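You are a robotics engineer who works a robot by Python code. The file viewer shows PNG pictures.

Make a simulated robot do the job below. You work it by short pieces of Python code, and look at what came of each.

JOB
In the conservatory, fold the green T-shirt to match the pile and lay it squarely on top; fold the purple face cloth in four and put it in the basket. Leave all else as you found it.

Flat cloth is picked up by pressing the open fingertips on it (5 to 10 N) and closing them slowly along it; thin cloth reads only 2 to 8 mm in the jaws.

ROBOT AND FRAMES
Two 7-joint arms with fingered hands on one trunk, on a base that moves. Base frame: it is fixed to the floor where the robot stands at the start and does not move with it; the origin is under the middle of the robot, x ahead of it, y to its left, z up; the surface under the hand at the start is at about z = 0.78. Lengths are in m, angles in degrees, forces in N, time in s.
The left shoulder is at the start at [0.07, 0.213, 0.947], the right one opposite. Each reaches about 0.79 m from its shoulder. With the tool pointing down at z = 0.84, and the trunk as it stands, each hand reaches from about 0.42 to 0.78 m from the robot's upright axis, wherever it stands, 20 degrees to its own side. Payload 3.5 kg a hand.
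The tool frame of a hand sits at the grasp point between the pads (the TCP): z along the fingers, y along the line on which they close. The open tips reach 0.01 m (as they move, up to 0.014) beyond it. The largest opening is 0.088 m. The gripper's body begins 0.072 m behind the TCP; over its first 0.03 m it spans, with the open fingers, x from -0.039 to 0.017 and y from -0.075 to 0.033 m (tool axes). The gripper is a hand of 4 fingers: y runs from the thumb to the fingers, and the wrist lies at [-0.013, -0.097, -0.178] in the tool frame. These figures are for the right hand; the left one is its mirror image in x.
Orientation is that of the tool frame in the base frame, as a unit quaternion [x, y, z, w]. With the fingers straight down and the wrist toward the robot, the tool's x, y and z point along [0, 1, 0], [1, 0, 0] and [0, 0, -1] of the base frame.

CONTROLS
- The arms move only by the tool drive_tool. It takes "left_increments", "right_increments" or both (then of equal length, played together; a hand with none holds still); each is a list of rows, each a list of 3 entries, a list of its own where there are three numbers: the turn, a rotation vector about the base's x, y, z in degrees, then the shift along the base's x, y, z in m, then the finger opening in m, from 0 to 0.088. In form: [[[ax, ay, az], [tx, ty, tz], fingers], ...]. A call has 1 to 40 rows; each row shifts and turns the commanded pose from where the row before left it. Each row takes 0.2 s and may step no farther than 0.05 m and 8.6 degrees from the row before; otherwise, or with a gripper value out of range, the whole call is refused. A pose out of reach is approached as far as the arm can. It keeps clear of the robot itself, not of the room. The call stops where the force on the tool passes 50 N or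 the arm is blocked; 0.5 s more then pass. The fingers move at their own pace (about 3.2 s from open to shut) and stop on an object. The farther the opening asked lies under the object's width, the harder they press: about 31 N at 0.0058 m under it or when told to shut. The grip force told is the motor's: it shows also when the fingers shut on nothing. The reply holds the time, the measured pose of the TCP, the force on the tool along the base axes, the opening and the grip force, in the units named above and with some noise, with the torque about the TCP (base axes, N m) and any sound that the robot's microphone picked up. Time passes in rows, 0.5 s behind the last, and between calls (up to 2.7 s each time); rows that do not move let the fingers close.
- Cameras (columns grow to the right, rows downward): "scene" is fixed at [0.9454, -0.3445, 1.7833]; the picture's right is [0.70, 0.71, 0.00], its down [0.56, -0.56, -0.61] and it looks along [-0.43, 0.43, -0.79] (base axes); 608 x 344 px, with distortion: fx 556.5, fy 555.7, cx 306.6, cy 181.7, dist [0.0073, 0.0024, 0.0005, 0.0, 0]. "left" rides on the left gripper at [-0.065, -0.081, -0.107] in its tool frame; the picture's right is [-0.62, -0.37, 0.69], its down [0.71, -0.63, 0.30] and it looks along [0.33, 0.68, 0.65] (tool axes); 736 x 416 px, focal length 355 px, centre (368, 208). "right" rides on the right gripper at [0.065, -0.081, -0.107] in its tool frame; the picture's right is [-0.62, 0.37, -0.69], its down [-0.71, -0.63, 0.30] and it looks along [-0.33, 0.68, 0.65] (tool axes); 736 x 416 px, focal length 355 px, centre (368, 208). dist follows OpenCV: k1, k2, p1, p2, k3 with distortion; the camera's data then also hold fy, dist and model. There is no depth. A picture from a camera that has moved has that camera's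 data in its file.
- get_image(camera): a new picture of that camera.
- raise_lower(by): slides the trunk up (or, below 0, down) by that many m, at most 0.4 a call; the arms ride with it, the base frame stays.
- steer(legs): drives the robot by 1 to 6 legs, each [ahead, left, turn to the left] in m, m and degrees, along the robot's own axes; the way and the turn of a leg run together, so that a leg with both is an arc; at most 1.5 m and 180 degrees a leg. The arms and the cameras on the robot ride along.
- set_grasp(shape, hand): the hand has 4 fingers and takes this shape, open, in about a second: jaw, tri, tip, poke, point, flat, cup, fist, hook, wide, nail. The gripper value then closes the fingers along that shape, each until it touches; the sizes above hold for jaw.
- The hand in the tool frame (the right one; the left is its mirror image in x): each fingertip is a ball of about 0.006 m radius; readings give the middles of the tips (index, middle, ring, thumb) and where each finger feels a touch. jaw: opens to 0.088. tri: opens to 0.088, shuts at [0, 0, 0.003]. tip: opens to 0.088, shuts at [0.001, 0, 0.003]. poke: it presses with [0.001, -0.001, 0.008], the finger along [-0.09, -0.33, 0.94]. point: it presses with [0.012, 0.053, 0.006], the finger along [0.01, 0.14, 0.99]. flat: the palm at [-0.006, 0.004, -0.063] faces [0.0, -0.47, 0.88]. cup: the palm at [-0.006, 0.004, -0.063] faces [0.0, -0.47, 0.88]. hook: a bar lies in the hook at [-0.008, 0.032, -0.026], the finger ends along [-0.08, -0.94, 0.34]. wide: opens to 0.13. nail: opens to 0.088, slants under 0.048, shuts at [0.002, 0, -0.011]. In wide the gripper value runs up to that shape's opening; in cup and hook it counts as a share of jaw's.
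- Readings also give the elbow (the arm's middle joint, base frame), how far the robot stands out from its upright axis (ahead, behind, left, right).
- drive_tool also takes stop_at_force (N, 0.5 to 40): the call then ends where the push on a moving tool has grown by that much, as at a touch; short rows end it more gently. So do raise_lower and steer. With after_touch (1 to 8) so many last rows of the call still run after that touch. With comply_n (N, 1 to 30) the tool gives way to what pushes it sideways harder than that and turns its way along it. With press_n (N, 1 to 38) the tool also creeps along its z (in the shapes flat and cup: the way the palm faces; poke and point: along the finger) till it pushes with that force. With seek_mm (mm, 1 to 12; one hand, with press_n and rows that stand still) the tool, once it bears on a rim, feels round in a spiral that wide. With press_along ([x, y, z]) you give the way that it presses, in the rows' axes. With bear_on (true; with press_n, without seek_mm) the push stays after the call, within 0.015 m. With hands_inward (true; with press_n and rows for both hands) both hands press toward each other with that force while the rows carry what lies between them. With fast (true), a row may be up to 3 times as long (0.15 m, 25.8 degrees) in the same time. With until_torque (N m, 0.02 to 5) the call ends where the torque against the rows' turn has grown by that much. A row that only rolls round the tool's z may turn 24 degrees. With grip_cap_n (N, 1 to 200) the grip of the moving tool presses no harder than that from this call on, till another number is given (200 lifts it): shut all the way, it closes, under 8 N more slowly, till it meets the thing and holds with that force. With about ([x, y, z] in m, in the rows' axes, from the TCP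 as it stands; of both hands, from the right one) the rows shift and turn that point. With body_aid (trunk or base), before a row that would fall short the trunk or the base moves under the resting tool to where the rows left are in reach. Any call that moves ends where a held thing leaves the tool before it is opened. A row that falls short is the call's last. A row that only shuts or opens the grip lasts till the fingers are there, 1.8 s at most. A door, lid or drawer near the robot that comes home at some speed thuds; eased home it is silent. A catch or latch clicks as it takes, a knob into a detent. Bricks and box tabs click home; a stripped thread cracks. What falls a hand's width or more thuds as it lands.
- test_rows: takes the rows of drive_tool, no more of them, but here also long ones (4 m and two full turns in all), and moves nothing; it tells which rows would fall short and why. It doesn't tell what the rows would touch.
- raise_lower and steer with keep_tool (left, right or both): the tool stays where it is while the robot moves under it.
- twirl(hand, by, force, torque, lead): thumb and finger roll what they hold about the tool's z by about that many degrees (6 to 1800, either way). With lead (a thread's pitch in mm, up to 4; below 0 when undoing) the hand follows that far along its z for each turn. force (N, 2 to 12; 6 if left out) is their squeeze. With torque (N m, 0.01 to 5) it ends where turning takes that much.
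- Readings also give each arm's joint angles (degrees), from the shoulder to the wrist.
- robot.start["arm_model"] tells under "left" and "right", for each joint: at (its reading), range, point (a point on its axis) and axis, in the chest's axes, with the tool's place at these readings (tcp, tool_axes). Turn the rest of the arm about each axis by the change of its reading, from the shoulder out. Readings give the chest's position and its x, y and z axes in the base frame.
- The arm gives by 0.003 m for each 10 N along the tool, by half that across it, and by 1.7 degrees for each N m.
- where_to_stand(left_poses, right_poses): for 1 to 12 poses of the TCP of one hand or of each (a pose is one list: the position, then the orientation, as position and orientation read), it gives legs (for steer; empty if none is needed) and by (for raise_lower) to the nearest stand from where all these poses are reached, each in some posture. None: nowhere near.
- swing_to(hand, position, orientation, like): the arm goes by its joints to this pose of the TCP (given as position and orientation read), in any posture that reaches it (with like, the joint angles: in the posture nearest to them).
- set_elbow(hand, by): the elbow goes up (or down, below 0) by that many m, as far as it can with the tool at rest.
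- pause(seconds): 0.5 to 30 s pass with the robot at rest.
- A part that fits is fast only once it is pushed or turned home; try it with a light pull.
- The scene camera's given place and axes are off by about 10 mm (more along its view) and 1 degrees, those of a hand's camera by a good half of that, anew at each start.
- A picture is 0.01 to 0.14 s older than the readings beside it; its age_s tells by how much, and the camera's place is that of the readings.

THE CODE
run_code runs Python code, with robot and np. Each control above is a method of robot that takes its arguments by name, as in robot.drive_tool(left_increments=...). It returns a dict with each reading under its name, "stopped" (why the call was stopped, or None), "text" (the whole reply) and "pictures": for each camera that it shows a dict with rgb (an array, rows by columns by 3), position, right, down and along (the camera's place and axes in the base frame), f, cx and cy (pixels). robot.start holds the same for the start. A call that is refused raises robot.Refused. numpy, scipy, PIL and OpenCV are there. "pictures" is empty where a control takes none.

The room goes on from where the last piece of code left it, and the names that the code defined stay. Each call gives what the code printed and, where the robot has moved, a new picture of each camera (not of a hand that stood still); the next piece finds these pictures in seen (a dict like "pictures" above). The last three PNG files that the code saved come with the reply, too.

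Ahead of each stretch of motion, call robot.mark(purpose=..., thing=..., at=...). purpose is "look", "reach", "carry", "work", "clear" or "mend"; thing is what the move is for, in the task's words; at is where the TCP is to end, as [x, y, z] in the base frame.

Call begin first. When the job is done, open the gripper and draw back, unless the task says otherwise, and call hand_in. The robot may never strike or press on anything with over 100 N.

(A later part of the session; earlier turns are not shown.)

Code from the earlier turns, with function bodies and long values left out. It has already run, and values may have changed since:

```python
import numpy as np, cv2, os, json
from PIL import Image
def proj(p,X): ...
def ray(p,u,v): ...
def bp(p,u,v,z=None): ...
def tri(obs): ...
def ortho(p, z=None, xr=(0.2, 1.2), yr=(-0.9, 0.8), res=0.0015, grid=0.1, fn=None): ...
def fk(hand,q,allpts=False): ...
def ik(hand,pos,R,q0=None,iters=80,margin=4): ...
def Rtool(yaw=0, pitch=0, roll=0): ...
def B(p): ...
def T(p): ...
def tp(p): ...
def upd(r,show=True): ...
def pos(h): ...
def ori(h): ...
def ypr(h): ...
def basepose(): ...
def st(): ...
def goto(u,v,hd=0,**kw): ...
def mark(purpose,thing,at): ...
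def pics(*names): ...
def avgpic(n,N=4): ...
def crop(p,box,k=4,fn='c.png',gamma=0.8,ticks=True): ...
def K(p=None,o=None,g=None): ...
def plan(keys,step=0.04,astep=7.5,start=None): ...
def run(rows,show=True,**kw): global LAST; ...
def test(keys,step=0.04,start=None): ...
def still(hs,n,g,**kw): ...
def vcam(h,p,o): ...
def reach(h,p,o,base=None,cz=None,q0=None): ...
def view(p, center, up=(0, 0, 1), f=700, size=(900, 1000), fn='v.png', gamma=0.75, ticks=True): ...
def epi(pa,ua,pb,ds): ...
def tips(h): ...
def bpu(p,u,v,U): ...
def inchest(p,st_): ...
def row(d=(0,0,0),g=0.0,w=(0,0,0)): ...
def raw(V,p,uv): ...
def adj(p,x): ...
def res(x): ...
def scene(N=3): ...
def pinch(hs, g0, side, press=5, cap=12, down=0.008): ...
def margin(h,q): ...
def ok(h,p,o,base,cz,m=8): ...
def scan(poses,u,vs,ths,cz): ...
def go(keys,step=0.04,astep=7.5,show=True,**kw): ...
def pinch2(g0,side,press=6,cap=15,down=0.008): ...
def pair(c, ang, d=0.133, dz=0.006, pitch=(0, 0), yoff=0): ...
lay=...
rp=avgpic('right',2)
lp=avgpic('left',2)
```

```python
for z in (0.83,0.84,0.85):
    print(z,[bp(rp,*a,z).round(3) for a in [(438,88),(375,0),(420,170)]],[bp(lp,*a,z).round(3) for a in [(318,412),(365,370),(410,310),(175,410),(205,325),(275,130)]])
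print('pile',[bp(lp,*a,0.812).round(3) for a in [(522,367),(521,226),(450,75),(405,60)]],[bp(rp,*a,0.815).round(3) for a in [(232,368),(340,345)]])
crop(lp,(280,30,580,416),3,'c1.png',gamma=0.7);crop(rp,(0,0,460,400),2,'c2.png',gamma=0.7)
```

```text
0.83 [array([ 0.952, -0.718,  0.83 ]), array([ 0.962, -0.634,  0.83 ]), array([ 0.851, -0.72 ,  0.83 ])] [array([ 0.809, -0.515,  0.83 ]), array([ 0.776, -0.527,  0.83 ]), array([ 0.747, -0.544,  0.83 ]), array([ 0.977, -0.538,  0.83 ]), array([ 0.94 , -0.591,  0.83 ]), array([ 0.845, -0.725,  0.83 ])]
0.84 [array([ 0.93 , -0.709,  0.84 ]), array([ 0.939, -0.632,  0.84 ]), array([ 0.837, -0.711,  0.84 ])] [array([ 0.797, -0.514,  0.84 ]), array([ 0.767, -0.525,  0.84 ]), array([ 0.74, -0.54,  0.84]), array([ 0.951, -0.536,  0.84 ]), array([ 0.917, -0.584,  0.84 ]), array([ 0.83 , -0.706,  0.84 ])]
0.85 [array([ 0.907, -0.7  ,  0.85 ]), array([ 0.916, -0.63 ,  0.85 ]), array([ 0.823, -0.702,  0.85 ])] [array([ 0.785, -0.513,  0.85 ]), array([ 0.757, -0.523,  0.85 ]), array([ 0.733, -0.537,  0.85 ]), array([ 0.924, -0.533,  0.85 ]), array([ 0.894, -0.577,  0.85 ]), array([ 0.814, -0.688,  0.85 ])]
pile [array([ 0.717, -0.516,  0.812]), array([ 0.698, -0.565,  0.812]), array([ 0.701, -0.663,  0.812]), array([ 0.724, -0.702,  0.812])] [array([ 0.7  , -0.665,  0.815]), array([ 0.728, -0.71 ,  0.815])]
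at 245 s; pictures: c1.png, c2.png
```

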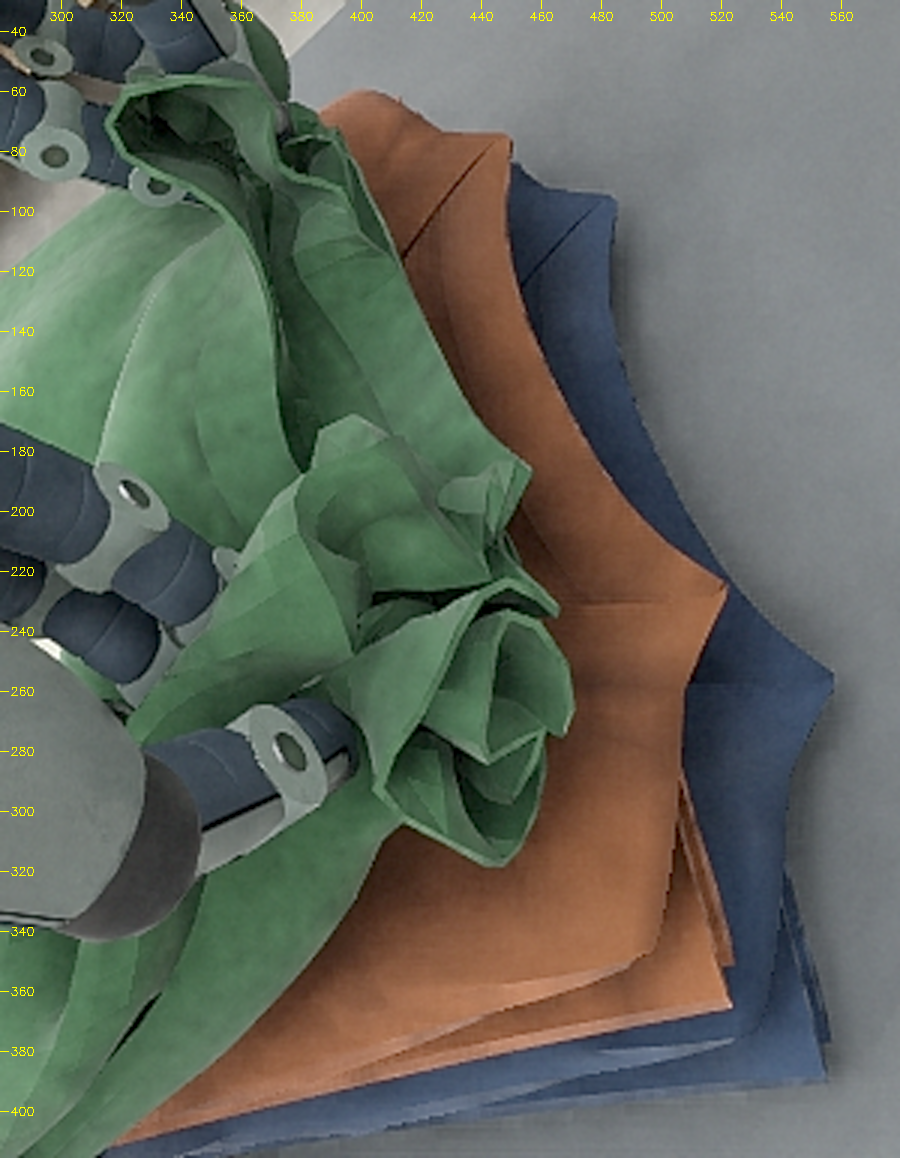

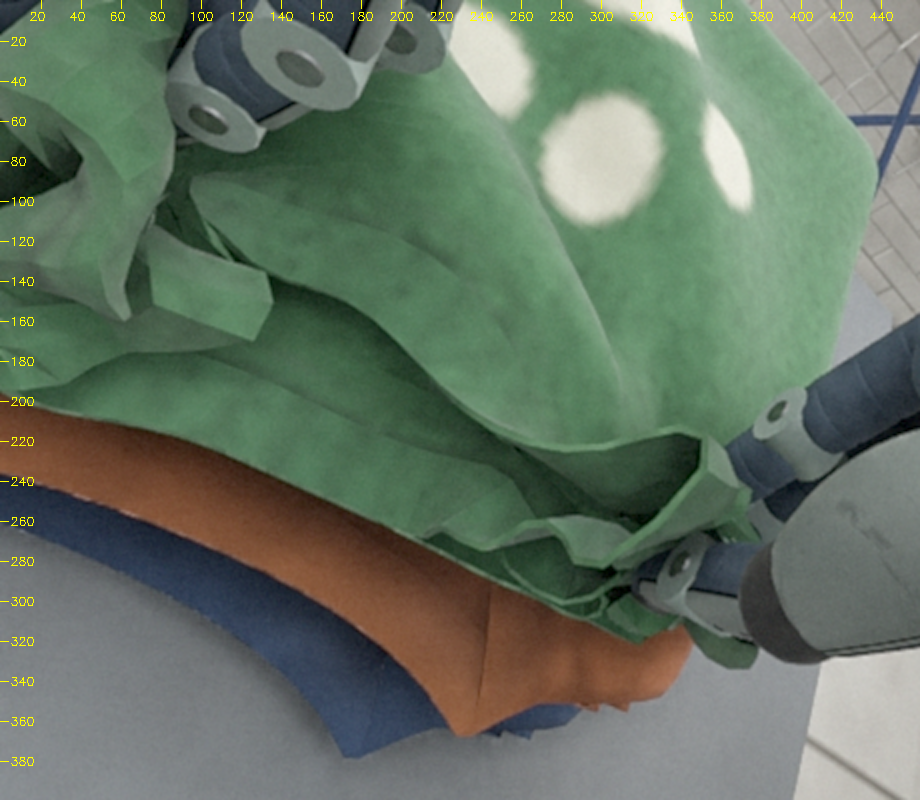

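```python
mark('mend','green T-shirt',[0.748,-0.688,0.848])
go([pair([0.747,-0.621,0.885],-92,d=0.138)],step=0.015)
rp=avgpic('right',2);lp=avgpic('left',2)
```

```text
t 246.6 stopped None base [ 0.206 -0.488 -8.8  ] chest z 1.1519
  left [ 0.7486 -0.5522  0.8843] ypr [-69.2  -0.1  -0.1] F [-0.1 -0.2 -0.2] gap 0.0084 grip 15.0 q [113, 17, 42, 91, 12, -10, -68]
  right [ 0.7438 -0.6898  0.8907] ypr [-9.4  0.2 -0. ] F [0.1 0.2 0.2] gap 0.0 grip 15.2 q [118, 18, 43, 102, 43, 18, -9]
at 247 s; pictures: scene, right, left
```

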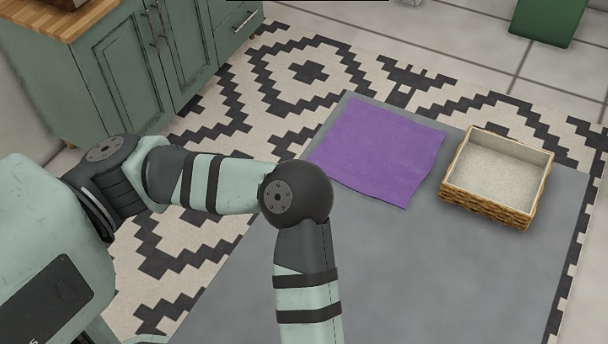

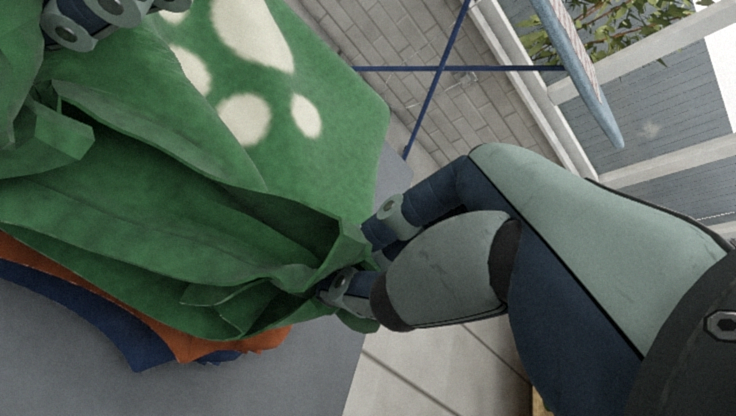

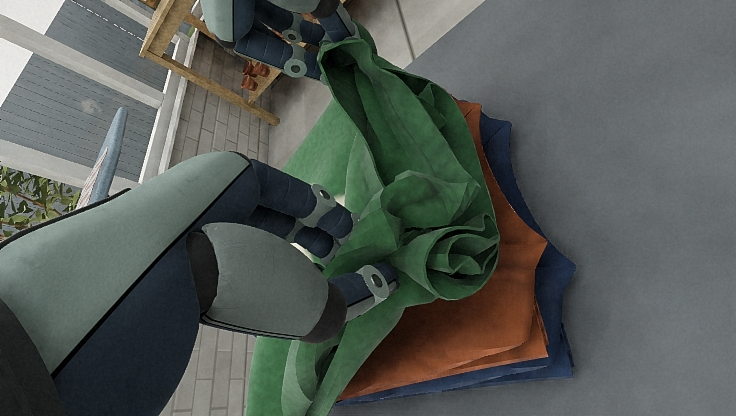

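```python
mark('carry','green T-shirt',[0.75,-0.687,0.846])
go([pair([0.752,-0.62,0.841],-92,d=0.134)],step=0.011)
mark('clear','green T-shirt',[0.64,-0.72,1.0])
rows={}
for h,g0,g1 in (('left',0.012,0.052),('right',0.012,0.052)):
    y=ori(h)[:,1].copy();y[2]=0
    gs=np.linspace(g0,g1,9)
    rows[h+'_increments']=[row(g=g0)]+[row(-y*0.0025+[0,0,-0.001],g) for g in gs[1:]]+[row(g=g1)]
run(rows)
pl,pr=pos('left'),pos('right')
go([{'left':K(pl+[-0.003,0.008,0.05]),'right':K(pr+[-0.008,0,0.05]),'n':3},
    {'left':K([0.67,-0.47,0.99],[-40,-8,0]),'right':K([0.68,-0.70,0.99],[10,-8,0]),'n':5}])
rp=avgpic('right',2);lp=avgpic('left',2)
a=ortho(lp,z=0.835,xr=(0.64,1.0),yr=(-0.78,-0.44),res=0.0006,grid=0.05)
b=ortho(rp,z=0.838,xr=(0.64,1.0),yr=(-0.78,-0.44),res=0.0006,grid=0.05)
Image.fromarray(np.hstack([a,b])).save('c1.png')
```

```text
t 248.4 stopped None base [ 0.206 -0.488 -8.8  ] chest z 1.152
  left [ 0.7544 -0.5533  0.8415] ypr [-69.2   0.3   0.4] F [-0.3  0.6  0.9] gap 0.0084 grip 14.8 q [106, 15, 40, 86, 9, -8, -70]
  right [ 0.7505 -0.6871  0.8478] ypr [-9.4 -0.  -0.2] F [-0.8  0.2  2. ] gap 0.0 grip 15.1 q [112, 15, 41, 97, 39, 21, -10]
t 251.6 stopped None base [ 0.206 -0.488 -8.8  ] chest z 1.1506
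  left [ 0.7478 -0.5335  0.8337] ypr [-69.2   0.3   0.4] F [-0.2  1.2  2.7] gap 0.0538 grip 0.0 q [107, 18, 39, 90, 7, -6, -72]
  right [ 0.7303 -0.6833  0.8406] ypr [-9.5  0.2 -0.1] F [-1.5  0.5  4.1] gap 0.0539 grip 0.2 q [111, 16, 42, 102, 40, 25, -8]
t 254.7 stopped None base [ 0.206 -0.488 -8.8  ] chest z 1.1511
  left [ 0.6685 -0.4702  0.9897] ypr [-40.   -7.9  -0.1] F [-0.4  0.2 -0.3] gap 0.0525 grip 0.0 q [141, 26, 44, 121, 35, -4, -29]
  right [ 0.6803 -0.7002  0.9904] ypr [10.3 -8.3  0.2] F [-0.3  0.2  0.5] gap 0.0524 grip 0.1 q [136, 31, 46, 112, 44, -4, -30]
at 255 s; pictures: scene, right, left, c1.png
```

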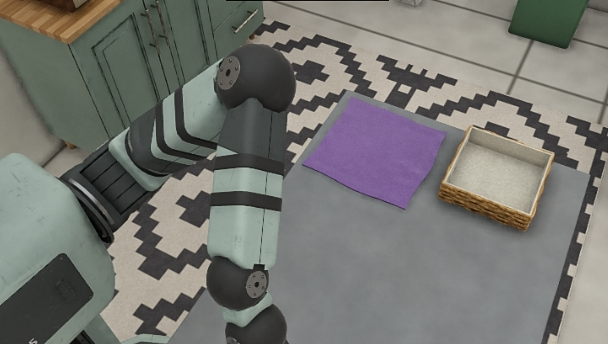

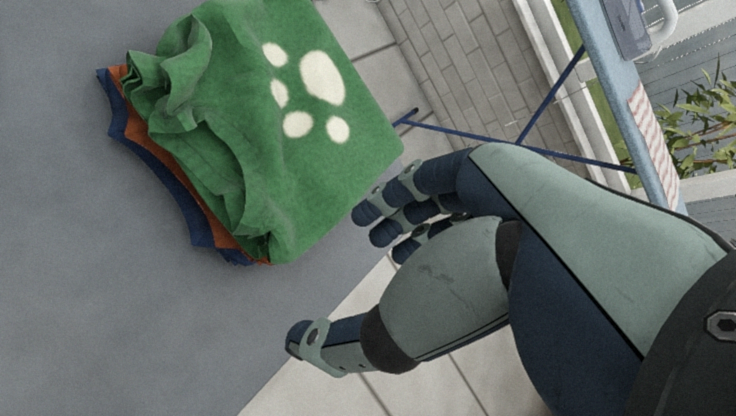

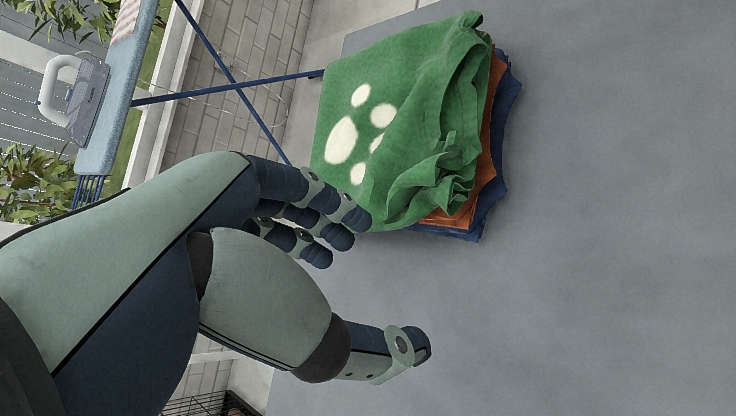

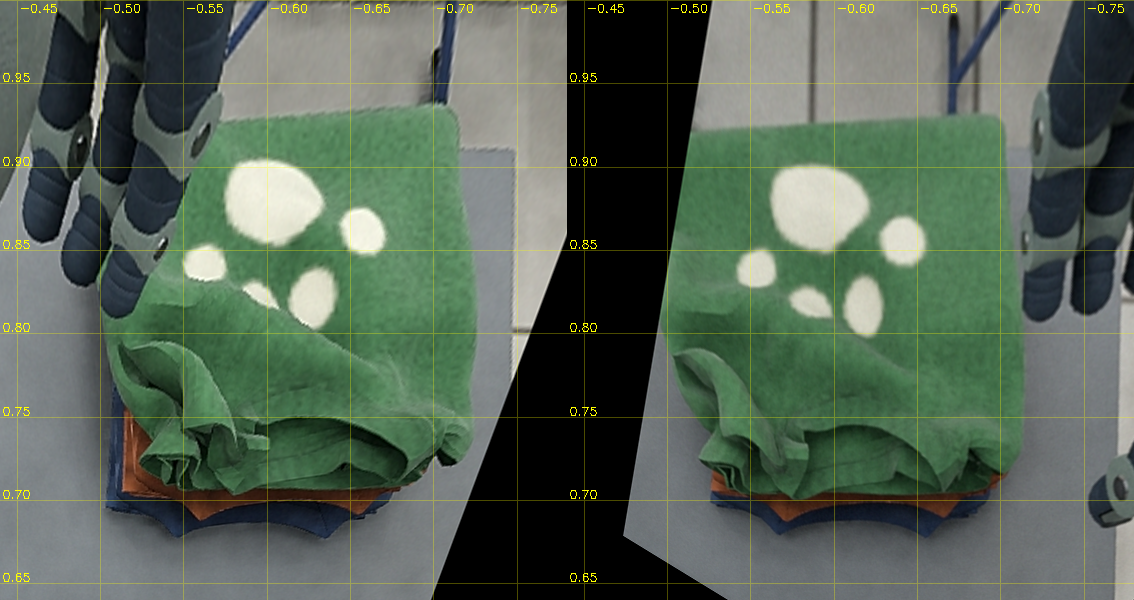

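```python
rp=avgpic('right',4);lp=avgpic('left',4)
crop(rp,(85,0,415,280),4,'c1.png',gamma=0.7)
crop(lp,(295,0,535,255),4,'c2.png',gamma=0.7)
```

```text
at 255 s; pictures: c1.png, c2.png
```

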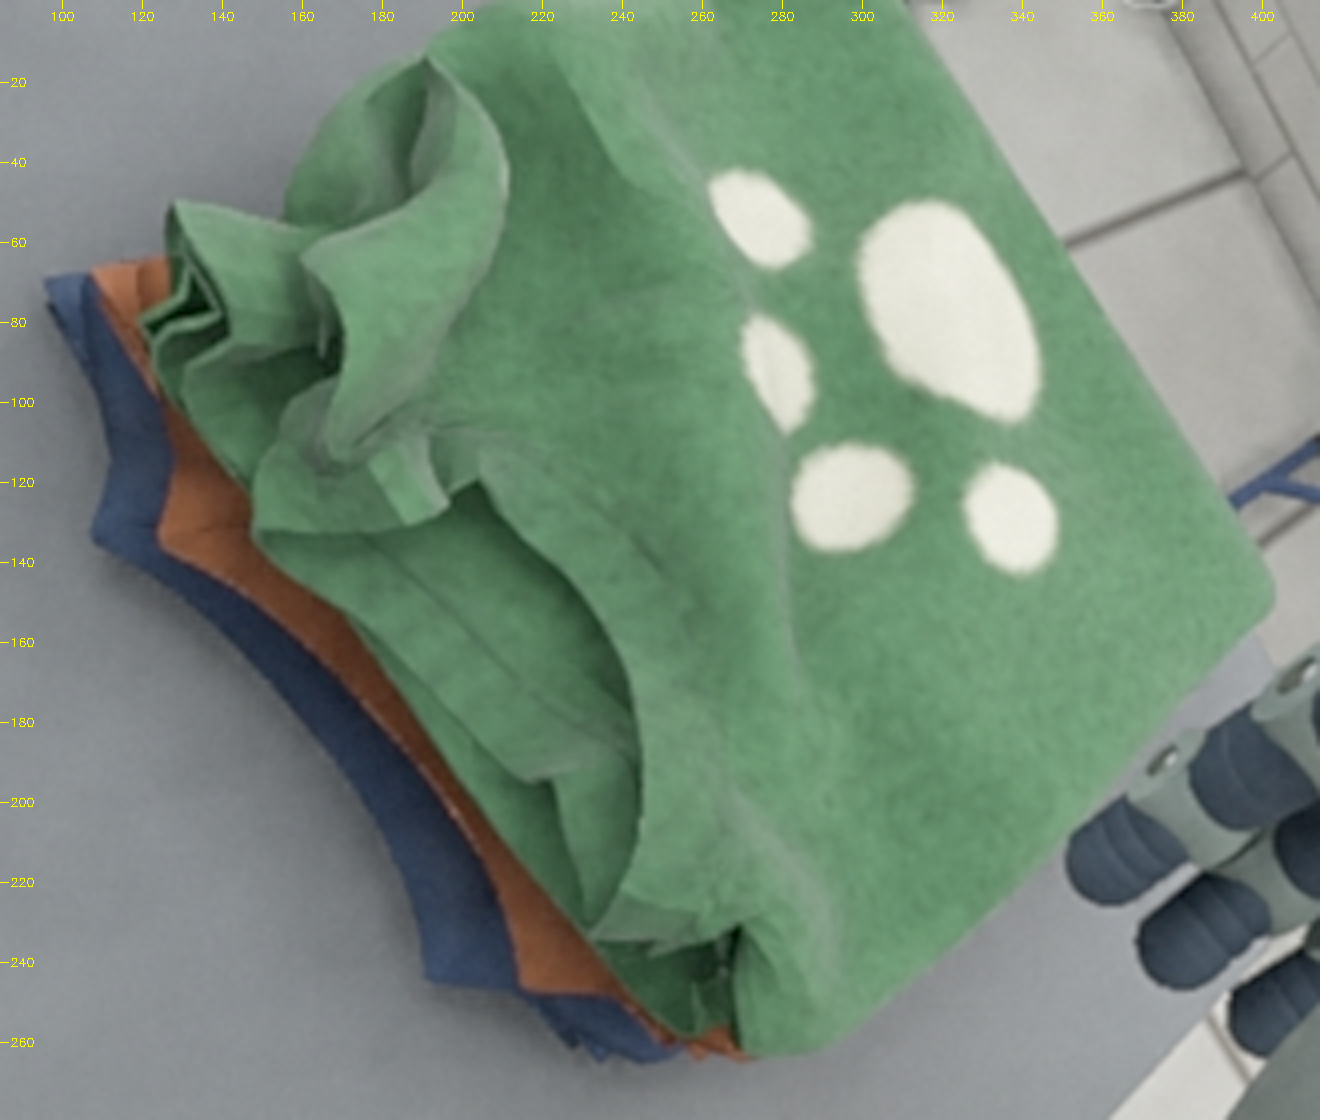

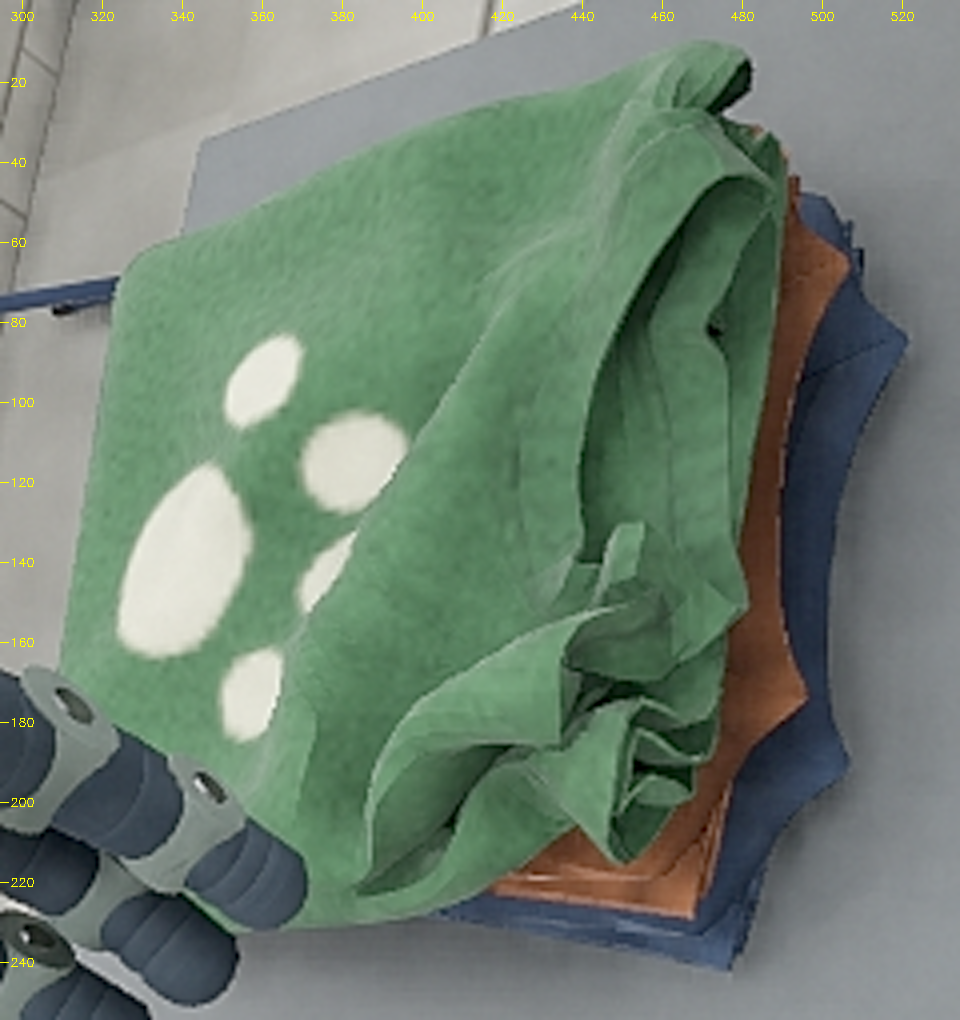

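```python
for nm,a,b in [('pad',(322,77),(341,140)),('toe r',(337,129),(360.5,95)),('toe m',(297.5,124),(383,115)),('toe l',(274,54),(357,173)),('flap start',(191,14),(384,222)),('flap corner',(160,63),(434.5,186)),('flap top',(211,42),(398,178)),('flap in',(166,108),(452,152)),('neck tab',(196,126),(452,130)),('collar l',(148,133),(481,151)),('hem l',(128,50),(451,215)),('hem l2',(120,80),(473,187)),('sh r',(270,232),(464,27)),('neck r',(232,232),(487,46)),('corner r',(271,262),(481,15)),('far r',(403,145),(325,66)),('orange neck',(124,134),(496,174)),('orange corner',(107,67),(468,228)),('orange neck r',(214,247),(507,65))]:
    X,e=tri([(rp,*a),(lp,*b)]);print(nm,X.round(3),np.round(e,4))
for b in [(385,132),(410,96),(365,160)]:
    print(b);print(epi(lp,b,rp,np.arange(0.30,0.36,0.01)))
```

```text
pad [ 0.855 -0.594  0.857] [0.0009 0.0009]
toe r [ 0.835 -0.641  0.859] [0. 0.]
toe m [ 0.807 -0.619  0.849] [0.0001 0.0001]
toe l [ 0.827 -0.558  0.851] [0. 0.]
flap start [ 0.779 -0.51   0.851] [0.0011 0.0011]
flap corner [ 0.728 -0.543  0.86 ] [0.0003 0.0003]
flap top [ 0.759 -0.546  0.875] [0.0031 0.0031]
flap in [ 0.714 -0.571  0.861] [0.0016 0.0016]
neck tab [ 0.72  -0.59   0.862] [0.0014 0.0014]
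collar l [ 0.699 -0.577  0.844] [0.0003 0.0003]
hem l [ 0.72  -0.522  0.844] [0.0023 0.0023]
hem l2 [ 0.699 -0.544  0.854] [0.0021 0.0021]
sh r [ 0.718 -0.678  0.868] [0.0009 0.0009]
neck r [ 0.7   -0.663  0.856] [0.0012 0.0012]
corner r [ 0.712 -0.699  0.851] [0.0014 0.0014]
far r [ 0.909 -0.693  0.856] [0.0003 0.0003]
orange neck [ 0.694 -0.565  0.819] [0.0005 0.0005]
orange corner [ 0.714 -0.516  0.816] [0. 0.]
orange neck r [ 0.697 -0.667  0.818] [0.0018 0.0018]
(385, 132)
[[  0.762  -0.579   0.894 250.     73.   ]
 [  0.768  -0.583   0.887 255.     79.   ]
 [  0.774  -0.586   0.88  261.     86.   ]
 [  0.78   -0.589   0.873 266.     91.   ]
 [  0.786  -0.593   0.866 270.     97.   ]
 [  0.792  -0.596   0.859 275.    102.   ]]
(410, 96)
[[  0.742  -0.608   0.894 253.    120.   ]
 [  0.748  -0.612   0.887 259.    126.   ]
 [  0.754  -0.617   0.88  264.    132.   ]
 [  0.759  -0.621   0.873 269.    138.   ]
 [  0.765  -0.625   0.865 274.    143.   ]
 [  0.77   -0.63    0.858 279.    148.   ]]
(365, 160)
[[  0.776  -0.555   0.897 246.     33.   ]
 [  0.782  -0.557   0.89  251.     40.   ]
 [  0.789  -0.56    0.883 257.     47.   ]
 [  0.796  -0.563   0.876 262.     53.   ]
 [  0.802  -0.565   0.869 266.     58.   ]
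 [  0.809  -0.568   0.862 271.     63.   ]]
at 255 s; pictures: none, as the robot has not moved
```

```python
mark('work','green T-shirt',[0.66,-0.476,0.862])
go([{'left':K([0.742,-0.558,0.915],[-45,-20,0],0.088),'n':6},{'left':K([0.748,-0.564,0.869]),'n':3},{'left':K([0.705,-0.521,0.865]),'n':4},{'left':K([0.662,-0.478,0.862]),'n':4},{'left':K([0.65,-0.47,0.96],[-45,-10,0],0.06),'n':4}])
rp=avgpic('right',3);lp=avgpic('left',3)
crop(rp,(85,0,415,280),4,'c1.png',gamma=0.7)
crop(lp,(295,0,565,270),4,'c2.png',gamma=0.7)
```

```text
t 259.3 stopped None base [ 0.206 -0.488 -8.8  ] chest z 1.1514
  left [ 0.6494 -0.4704  0.9605] ypr [-44.9 -10.1   0.1] F [-0.7  0.3 -0.4] gap 0.0561 grip 0.1 q [138, 24, 43, 124, 33, -1, -33]
  right [ 0.6796 -0.7001  0.99  ] ypr [10.3 -8.3  0.2] F [-0.5  0.5  0.1] gap 0.0524 grip 0.0 q [135, 31, 46, 113, 44, -4, -30]
at 259 s; pictures: scene, left, c1.png, c2.png
```

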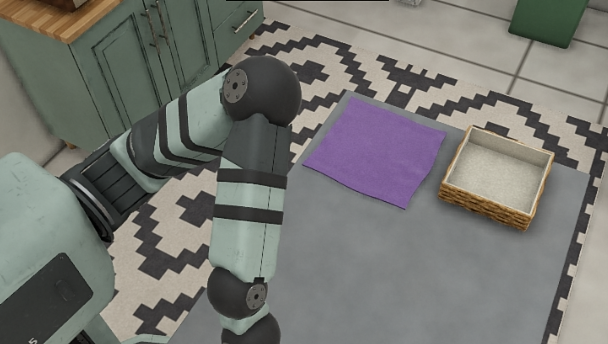

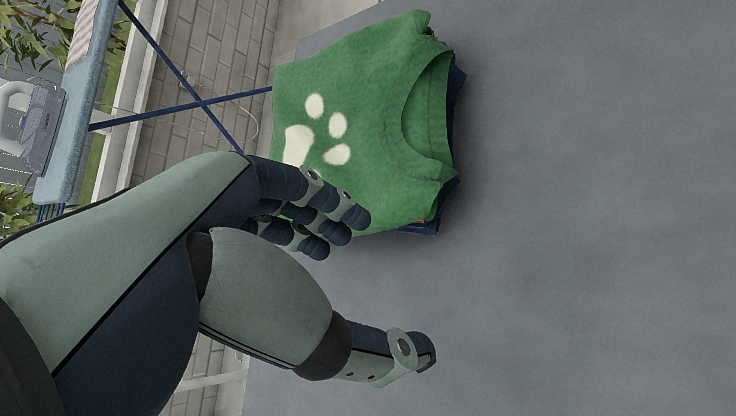

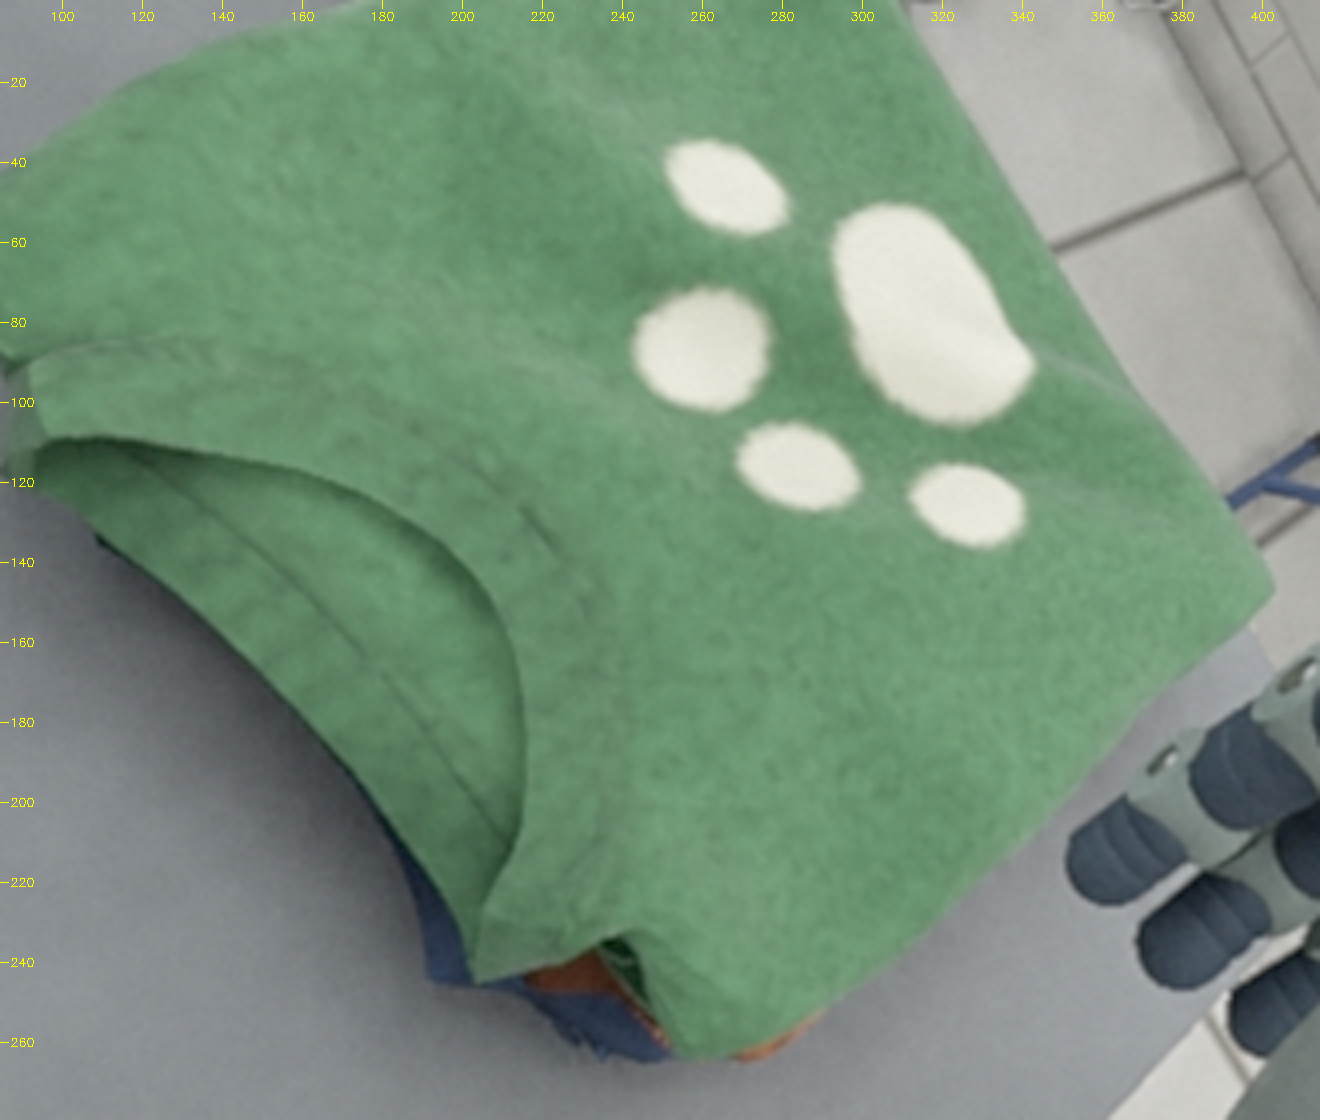

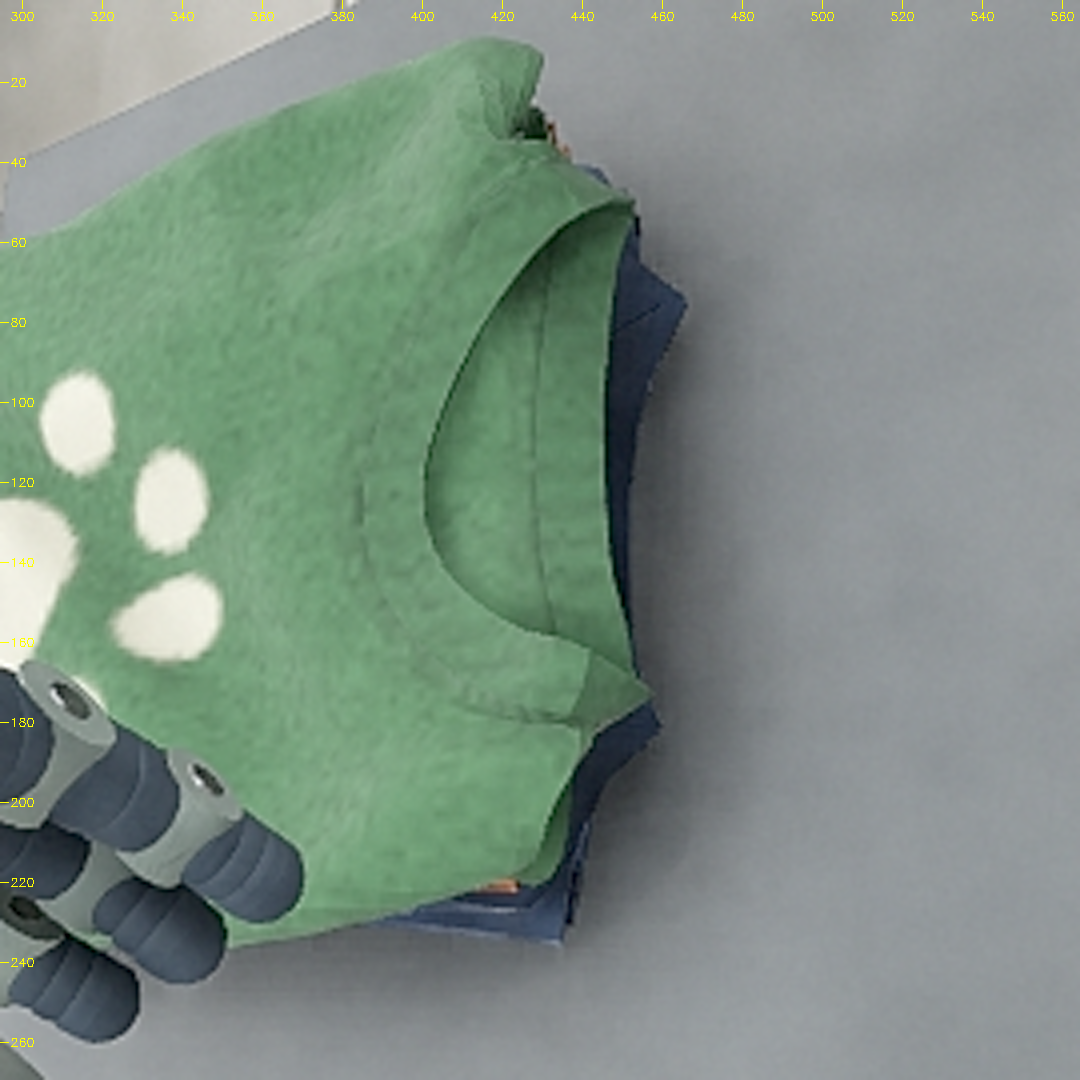

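```python
for nm,a,b in [('pad',(316,77),(293,145)),('toe r',(326.5,126),(314.5,105)),('toe m',(284,116),(337,124.5)),('toe m2',(260,87),(337,154)),('neck r',(203,245),(453,50)),('neck l',(86,118),(458,173)),('corner r',(256,263),(430,12)),('far r',(403,146),(273,66)),('navy neck r',(191,244),(466,74)),('front collar',(203,143),(401,118))]:
    X,e=tri([(rp,*a),(lp,*b)]);print(nm,X.round(3),np.round(e,4))
a=ortho(lp,z=0.848,xr=(0.64,1.0),yr=(-0.78,-0.44),res=0.0006,grid=0.05)
b=ortho(rp,z=0.85,xr=(0.64,1.0),yr=(-0.78,-0.44),res=0.0006,grid=0.05)
PO=np.array([[0.714,-0.516],[0.696,-0.565],[0.699,-0.666],[0.717,-0.711],[0.937,-0.704],[0.935,-0.514]])
for im in (a,b): cv2.polylines(im,[np.c_[(-0.44-PO[:,1])/0.0006,(1.0-PO[:,0])/0.0006].astype(np.int32)],True,(255,80,0),1)
Image.fromarray(np.hstack([a,b])).save('c1.png')
```

```text
pad [ 0.85  -0.591  0.858] [0.0011 0.0011]
toe r [ 0.832 -0.634  0.852] [0.0003 0.0003]
toe m [ 0.8   -0.608  0.848] [0.0001 0.0001]
toe m2 [ 0.797 -0.578  0.846] [0. 0.]
neck r [ 0.686 -0.66   0.832] [0.0014 0.0014]
neck l [ 0.676 -0.551  0.834] [0.0001 0.0001]
corner r [ 0.703 -0.693  0.847] [0.0008 0.0008]
far r [ 0.899 -0.692  0.864] [0.001 0.001]
navy neck r [ 0.689 -0.656  0.8  ] [0.0012 0.0012]
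front collar [ 0.724 -0.599  0.849] [0.0003 0.0003]
at 259 s; pictures: c1.png
```

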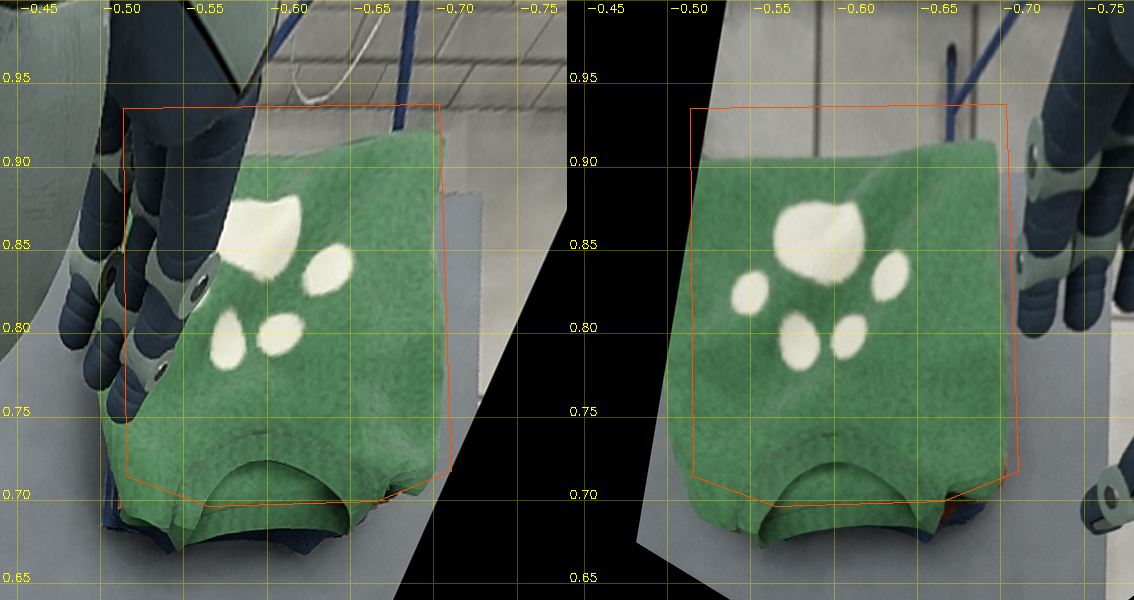

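```python
mark('work','green T-shirt',[0.846,-0.604,0.858])
go([{'right':K([0.80,-0.61,0.92],[0,-20,0],0.06),'n':4},{'right':K([0.822,-0.591,0.878]),'n':3}],show=False)
run({'right_increments':[row((0,0,-0.003),0.06)]*9},stop_at_force=1.0)
p=pos('right')
go([{'right':K(p+[0.024,-0.012,0]),'n':5},{'right':K(p+[0.026,-0.013,0.04]),'n':3},{'right':K([0.70,-0.70,1.0],[10,-8,0],0.052),'n':6}])
rp=avgpic('right',3);lp=avgpic('left',3)
a=ortho(lp,z=0.848,xr=(0.64,1.0),yr=(-0.78,-0.44),res=0.0006,grid=0.05)
b=ortho(rp,z=0.85,xr=(0.64,1.0),yr=(-0.78,-0.44),res=0.0006,grid=0.05)
for im in (a,b): cv2.polylines(im,[np.c_[(-0.44-PO[:,1])/0.0006,(1.0-PO[:,0])/0.0006].astype(np.int32)],True,(255,80,0),1)
Image.fromarray(np.hstack([a,b])).save('c1.png')
```

```text
t 264.3 stopped stopped in row 9 (right hand): the force on the tool changed by as much as was asked; the commanded pose now lies on the row's line, as far along as the tool got base [ 0.206 -0.488 -8.8  ] chest z 1.1514
  left [ 0.6504 -0.4696  0.9604] ypr [-44.9 -10.2  -0.1] F [-0.6  0.2 -0.7] gap 0.0612 grip 0.1 q [138, 25, 43, 124, 33, -1, -33]
  right [ 0.8241 -0.5912  0.8552] ypr [  0.1 -20.2  -0.3] F [-0.5  0.3  1.4] gap 0.0595 grip 0.0 q [98, -15, 32, 35, 41, -36, -27]
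t 268.3 stopped None base [ 0.206 -0.488 -8.8  ] chest z 1.1517
  left [ 0.6502 -0.4703  0.9601] ypr [-44.9 -10.2  -0.1] F [-0.1  0.  -0.4] gap 0.0612 grip 0.0 q [137, 24, 43, 124, 33, -1, -33]
  right [ 0.6982 -0.7008  0.9995] ypr [ 9.9 -7.8  0.3] F [-0.4  0.2  0. ] gap 0.0512 grip 0.0 q [145, 18, 27, 110, 23, -10, -23]
at 268 s; pictures: scene, right, left, c1.png
```

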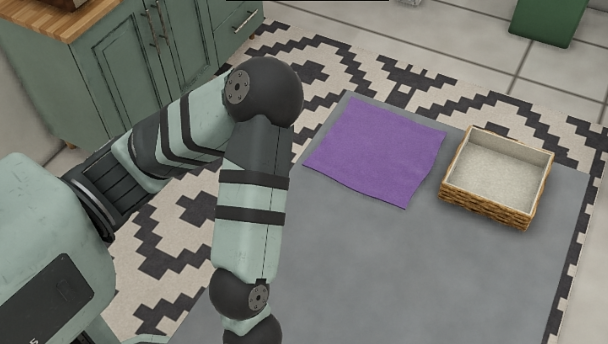

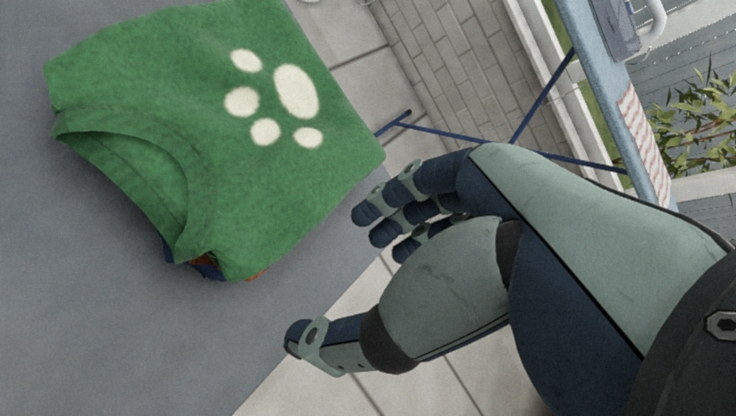

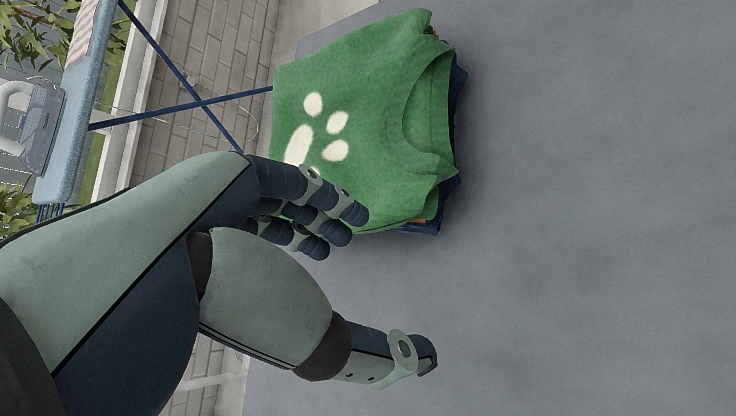

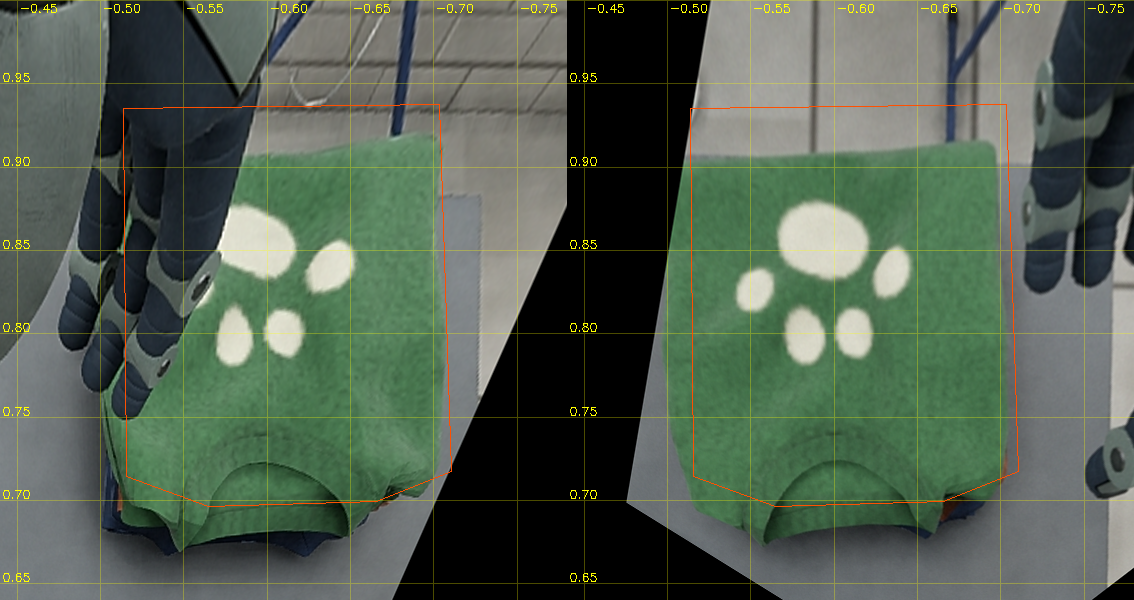

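```python
mark('reach','green T-shirt',[0.893,-0.60,0.842])
goto(0.235,-0.455,-8.8)
go([{'right':K([0.87,-0.605,0.92],[0,2,0],0.05),'n':5},{'right':K([0.895,-0.592,0.885]),'n':3}])
rp=avgpic('right',3);lp=avgpic('left',3)
a=ortho(lp,z=0.848,xr=(0.64,1.0),yr=(-0.78,-0.44),res=0.0006,grid=0.05)
b=ortho(rp,z=0.85,xr=(0.64,1.0),yr=(-0.78,-0.44),res=0.0006,grid=0.05)
for im in (a,b): cv2.polylines(im,[np.c_[(-0.44-PO[:,1])/0.0006,(1.0-PO[:,0])/0.0006].astype(np.int32)],True,(255,80,0),1)
Image.fromarray(np.hstack([a,b])).save('c1.png');print(tips('right').round(3))
test([{'right':K([0.895,-0.592,0.841])},{'right':K([0.93,-0.605,0.855],[0,5,0])}])
```

```text
t 269.8 stopped None base [ 0.242 -0.452 -8.9  ] chest z 1.1516
  left [ 0.6814 -0.4356  0.9597] ypr [-44.9 -10.2  -0.2] F [-0.1  0.3 -0.6] gap 0.0612 grip 0.1 q [137, 24, 43, 124, 33, -1, -33]
  right [ 0.73   -0.6663  0.9996] ypr [10.  -8.   0.2] F [-0.1 -0.2  0.4] gap 0.0512 grip 0.0 q [145, 18, 27, 110, 23, -10, -23]
t 272.4 stopped None base [ 0.242 -0.452 -8.9  ] chest z 1.1519
  left [ 0.6809 -0.4363  0.9604] ypr [-44.9 -10.2  -0.1] F [-0.4  0.2 -0.6] gap 0.0612 grip 0.0 q [138, 24, 43, 124, 33, -1, -33]
  right [ 0.8955 -0.592   0.8852] ypr [0. 2. 0.] F [-0.4  0.1  0.1] gap 0.0505 grip 0.0 q [110, -6, 28, 64, 23, -5, -13]
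[[ 0.927 -0.587  0.883]
 [ 0.928 -0.601  0.884]
 [ 0.927 -0.614  0.886]
 [ 0.863 -0.592  0.881]]
3 rows: every row is in reach
right fingertips at the last pose, as now bent (base frame): [[1.096, -0.285, 0.855], [1.101, -0.298, 0.855], [1.105, -0.312, 0.858], [1.037, -0.309, 0.849]]
at 272 s; pictures: scene, right, left, c1.png
```

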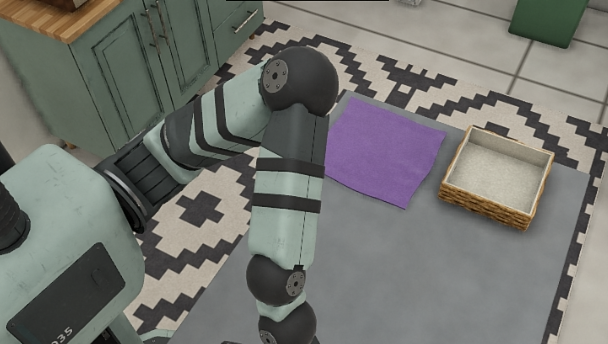

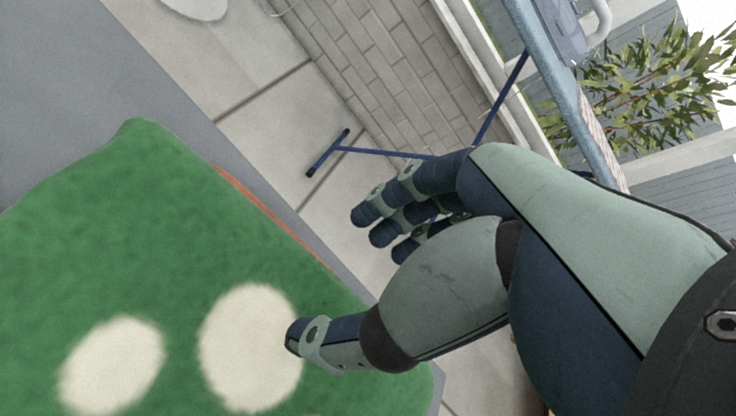

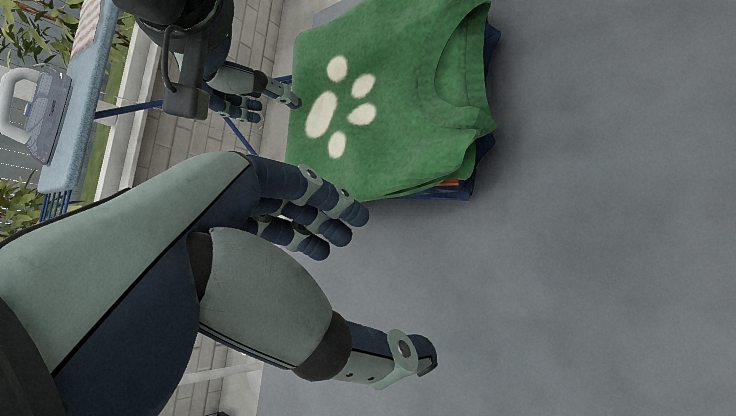

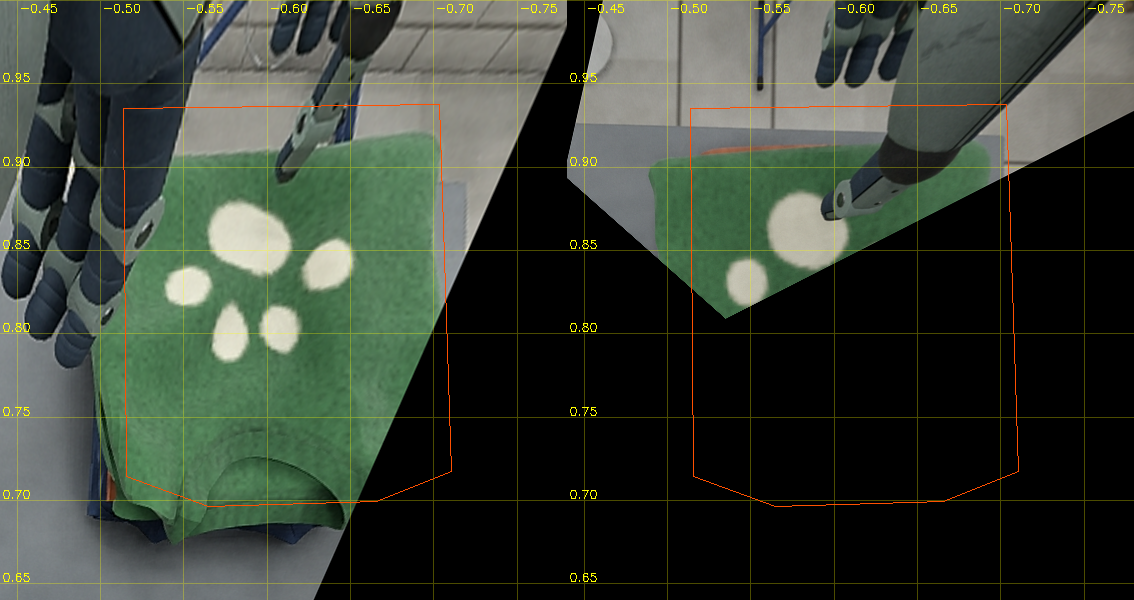

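```python
st()
print(pos('left'),ypr('left'),pos('right'),ypr('right'),basepose())
import inspect
```

```text
t 272.4 stopped None base [ 0.242 -0.452 -8.9  ] chest z 1.1519
  left [ 0.6809 -0.4363  0.9604] ypr [-44.9 -10.2  -0.1] F [-0.4  0.2 -0.6] gap 0.0612 grip 0.0 q [138, 24, 43, 124, 33, -1, -33]
  right [ 0.8955 -0.592   0.8852] ypr [0. 2. 0.] F [-0.4  0.1  0.1] gap 0.0505 grip 0.0 q [110, -6, 28, 64, 23, -5, -13]
[ 0.68089233 -0.43627854  0.9604    ] [-44.90846084 -10.24702455  -0.08746659] [ 0.89545388 -0.59196538  0.8852    ] [0.00563257 1.97104155 0.026132  ] [ 0.24206297 -0.45249262 -8.9       ]
at 272 s; pictures: none, as the robot has not moved
```

```python
ps=scene(4); pl=avgpic('left',3); pr=avgpic('right',3)
Image.fromarray(cv2.resize(ps['rgb'],None,fx=2,fy=2,interpolation=cv2.INTER_CUBIC)).save('a.png')
Image.fromarray(np.vstack([pl['rgb'],pr['rgb']])).save('b.png')
im=ortho(pl,0.845,(0.6,1.02),(-0.8,-0.4),0.0006,0.05,'c.png')
print(PO)
```

```text
[[ 0.714 -0.516]
 [ 0.696 -0.565]
 [ 0.699 -0.666]
 [ 0.717 -0.711]
 [ 0.937 -0.704]
 [ 0.935 -0.514]]
at 272 s; pictures: a.png, b.png, c.png
```

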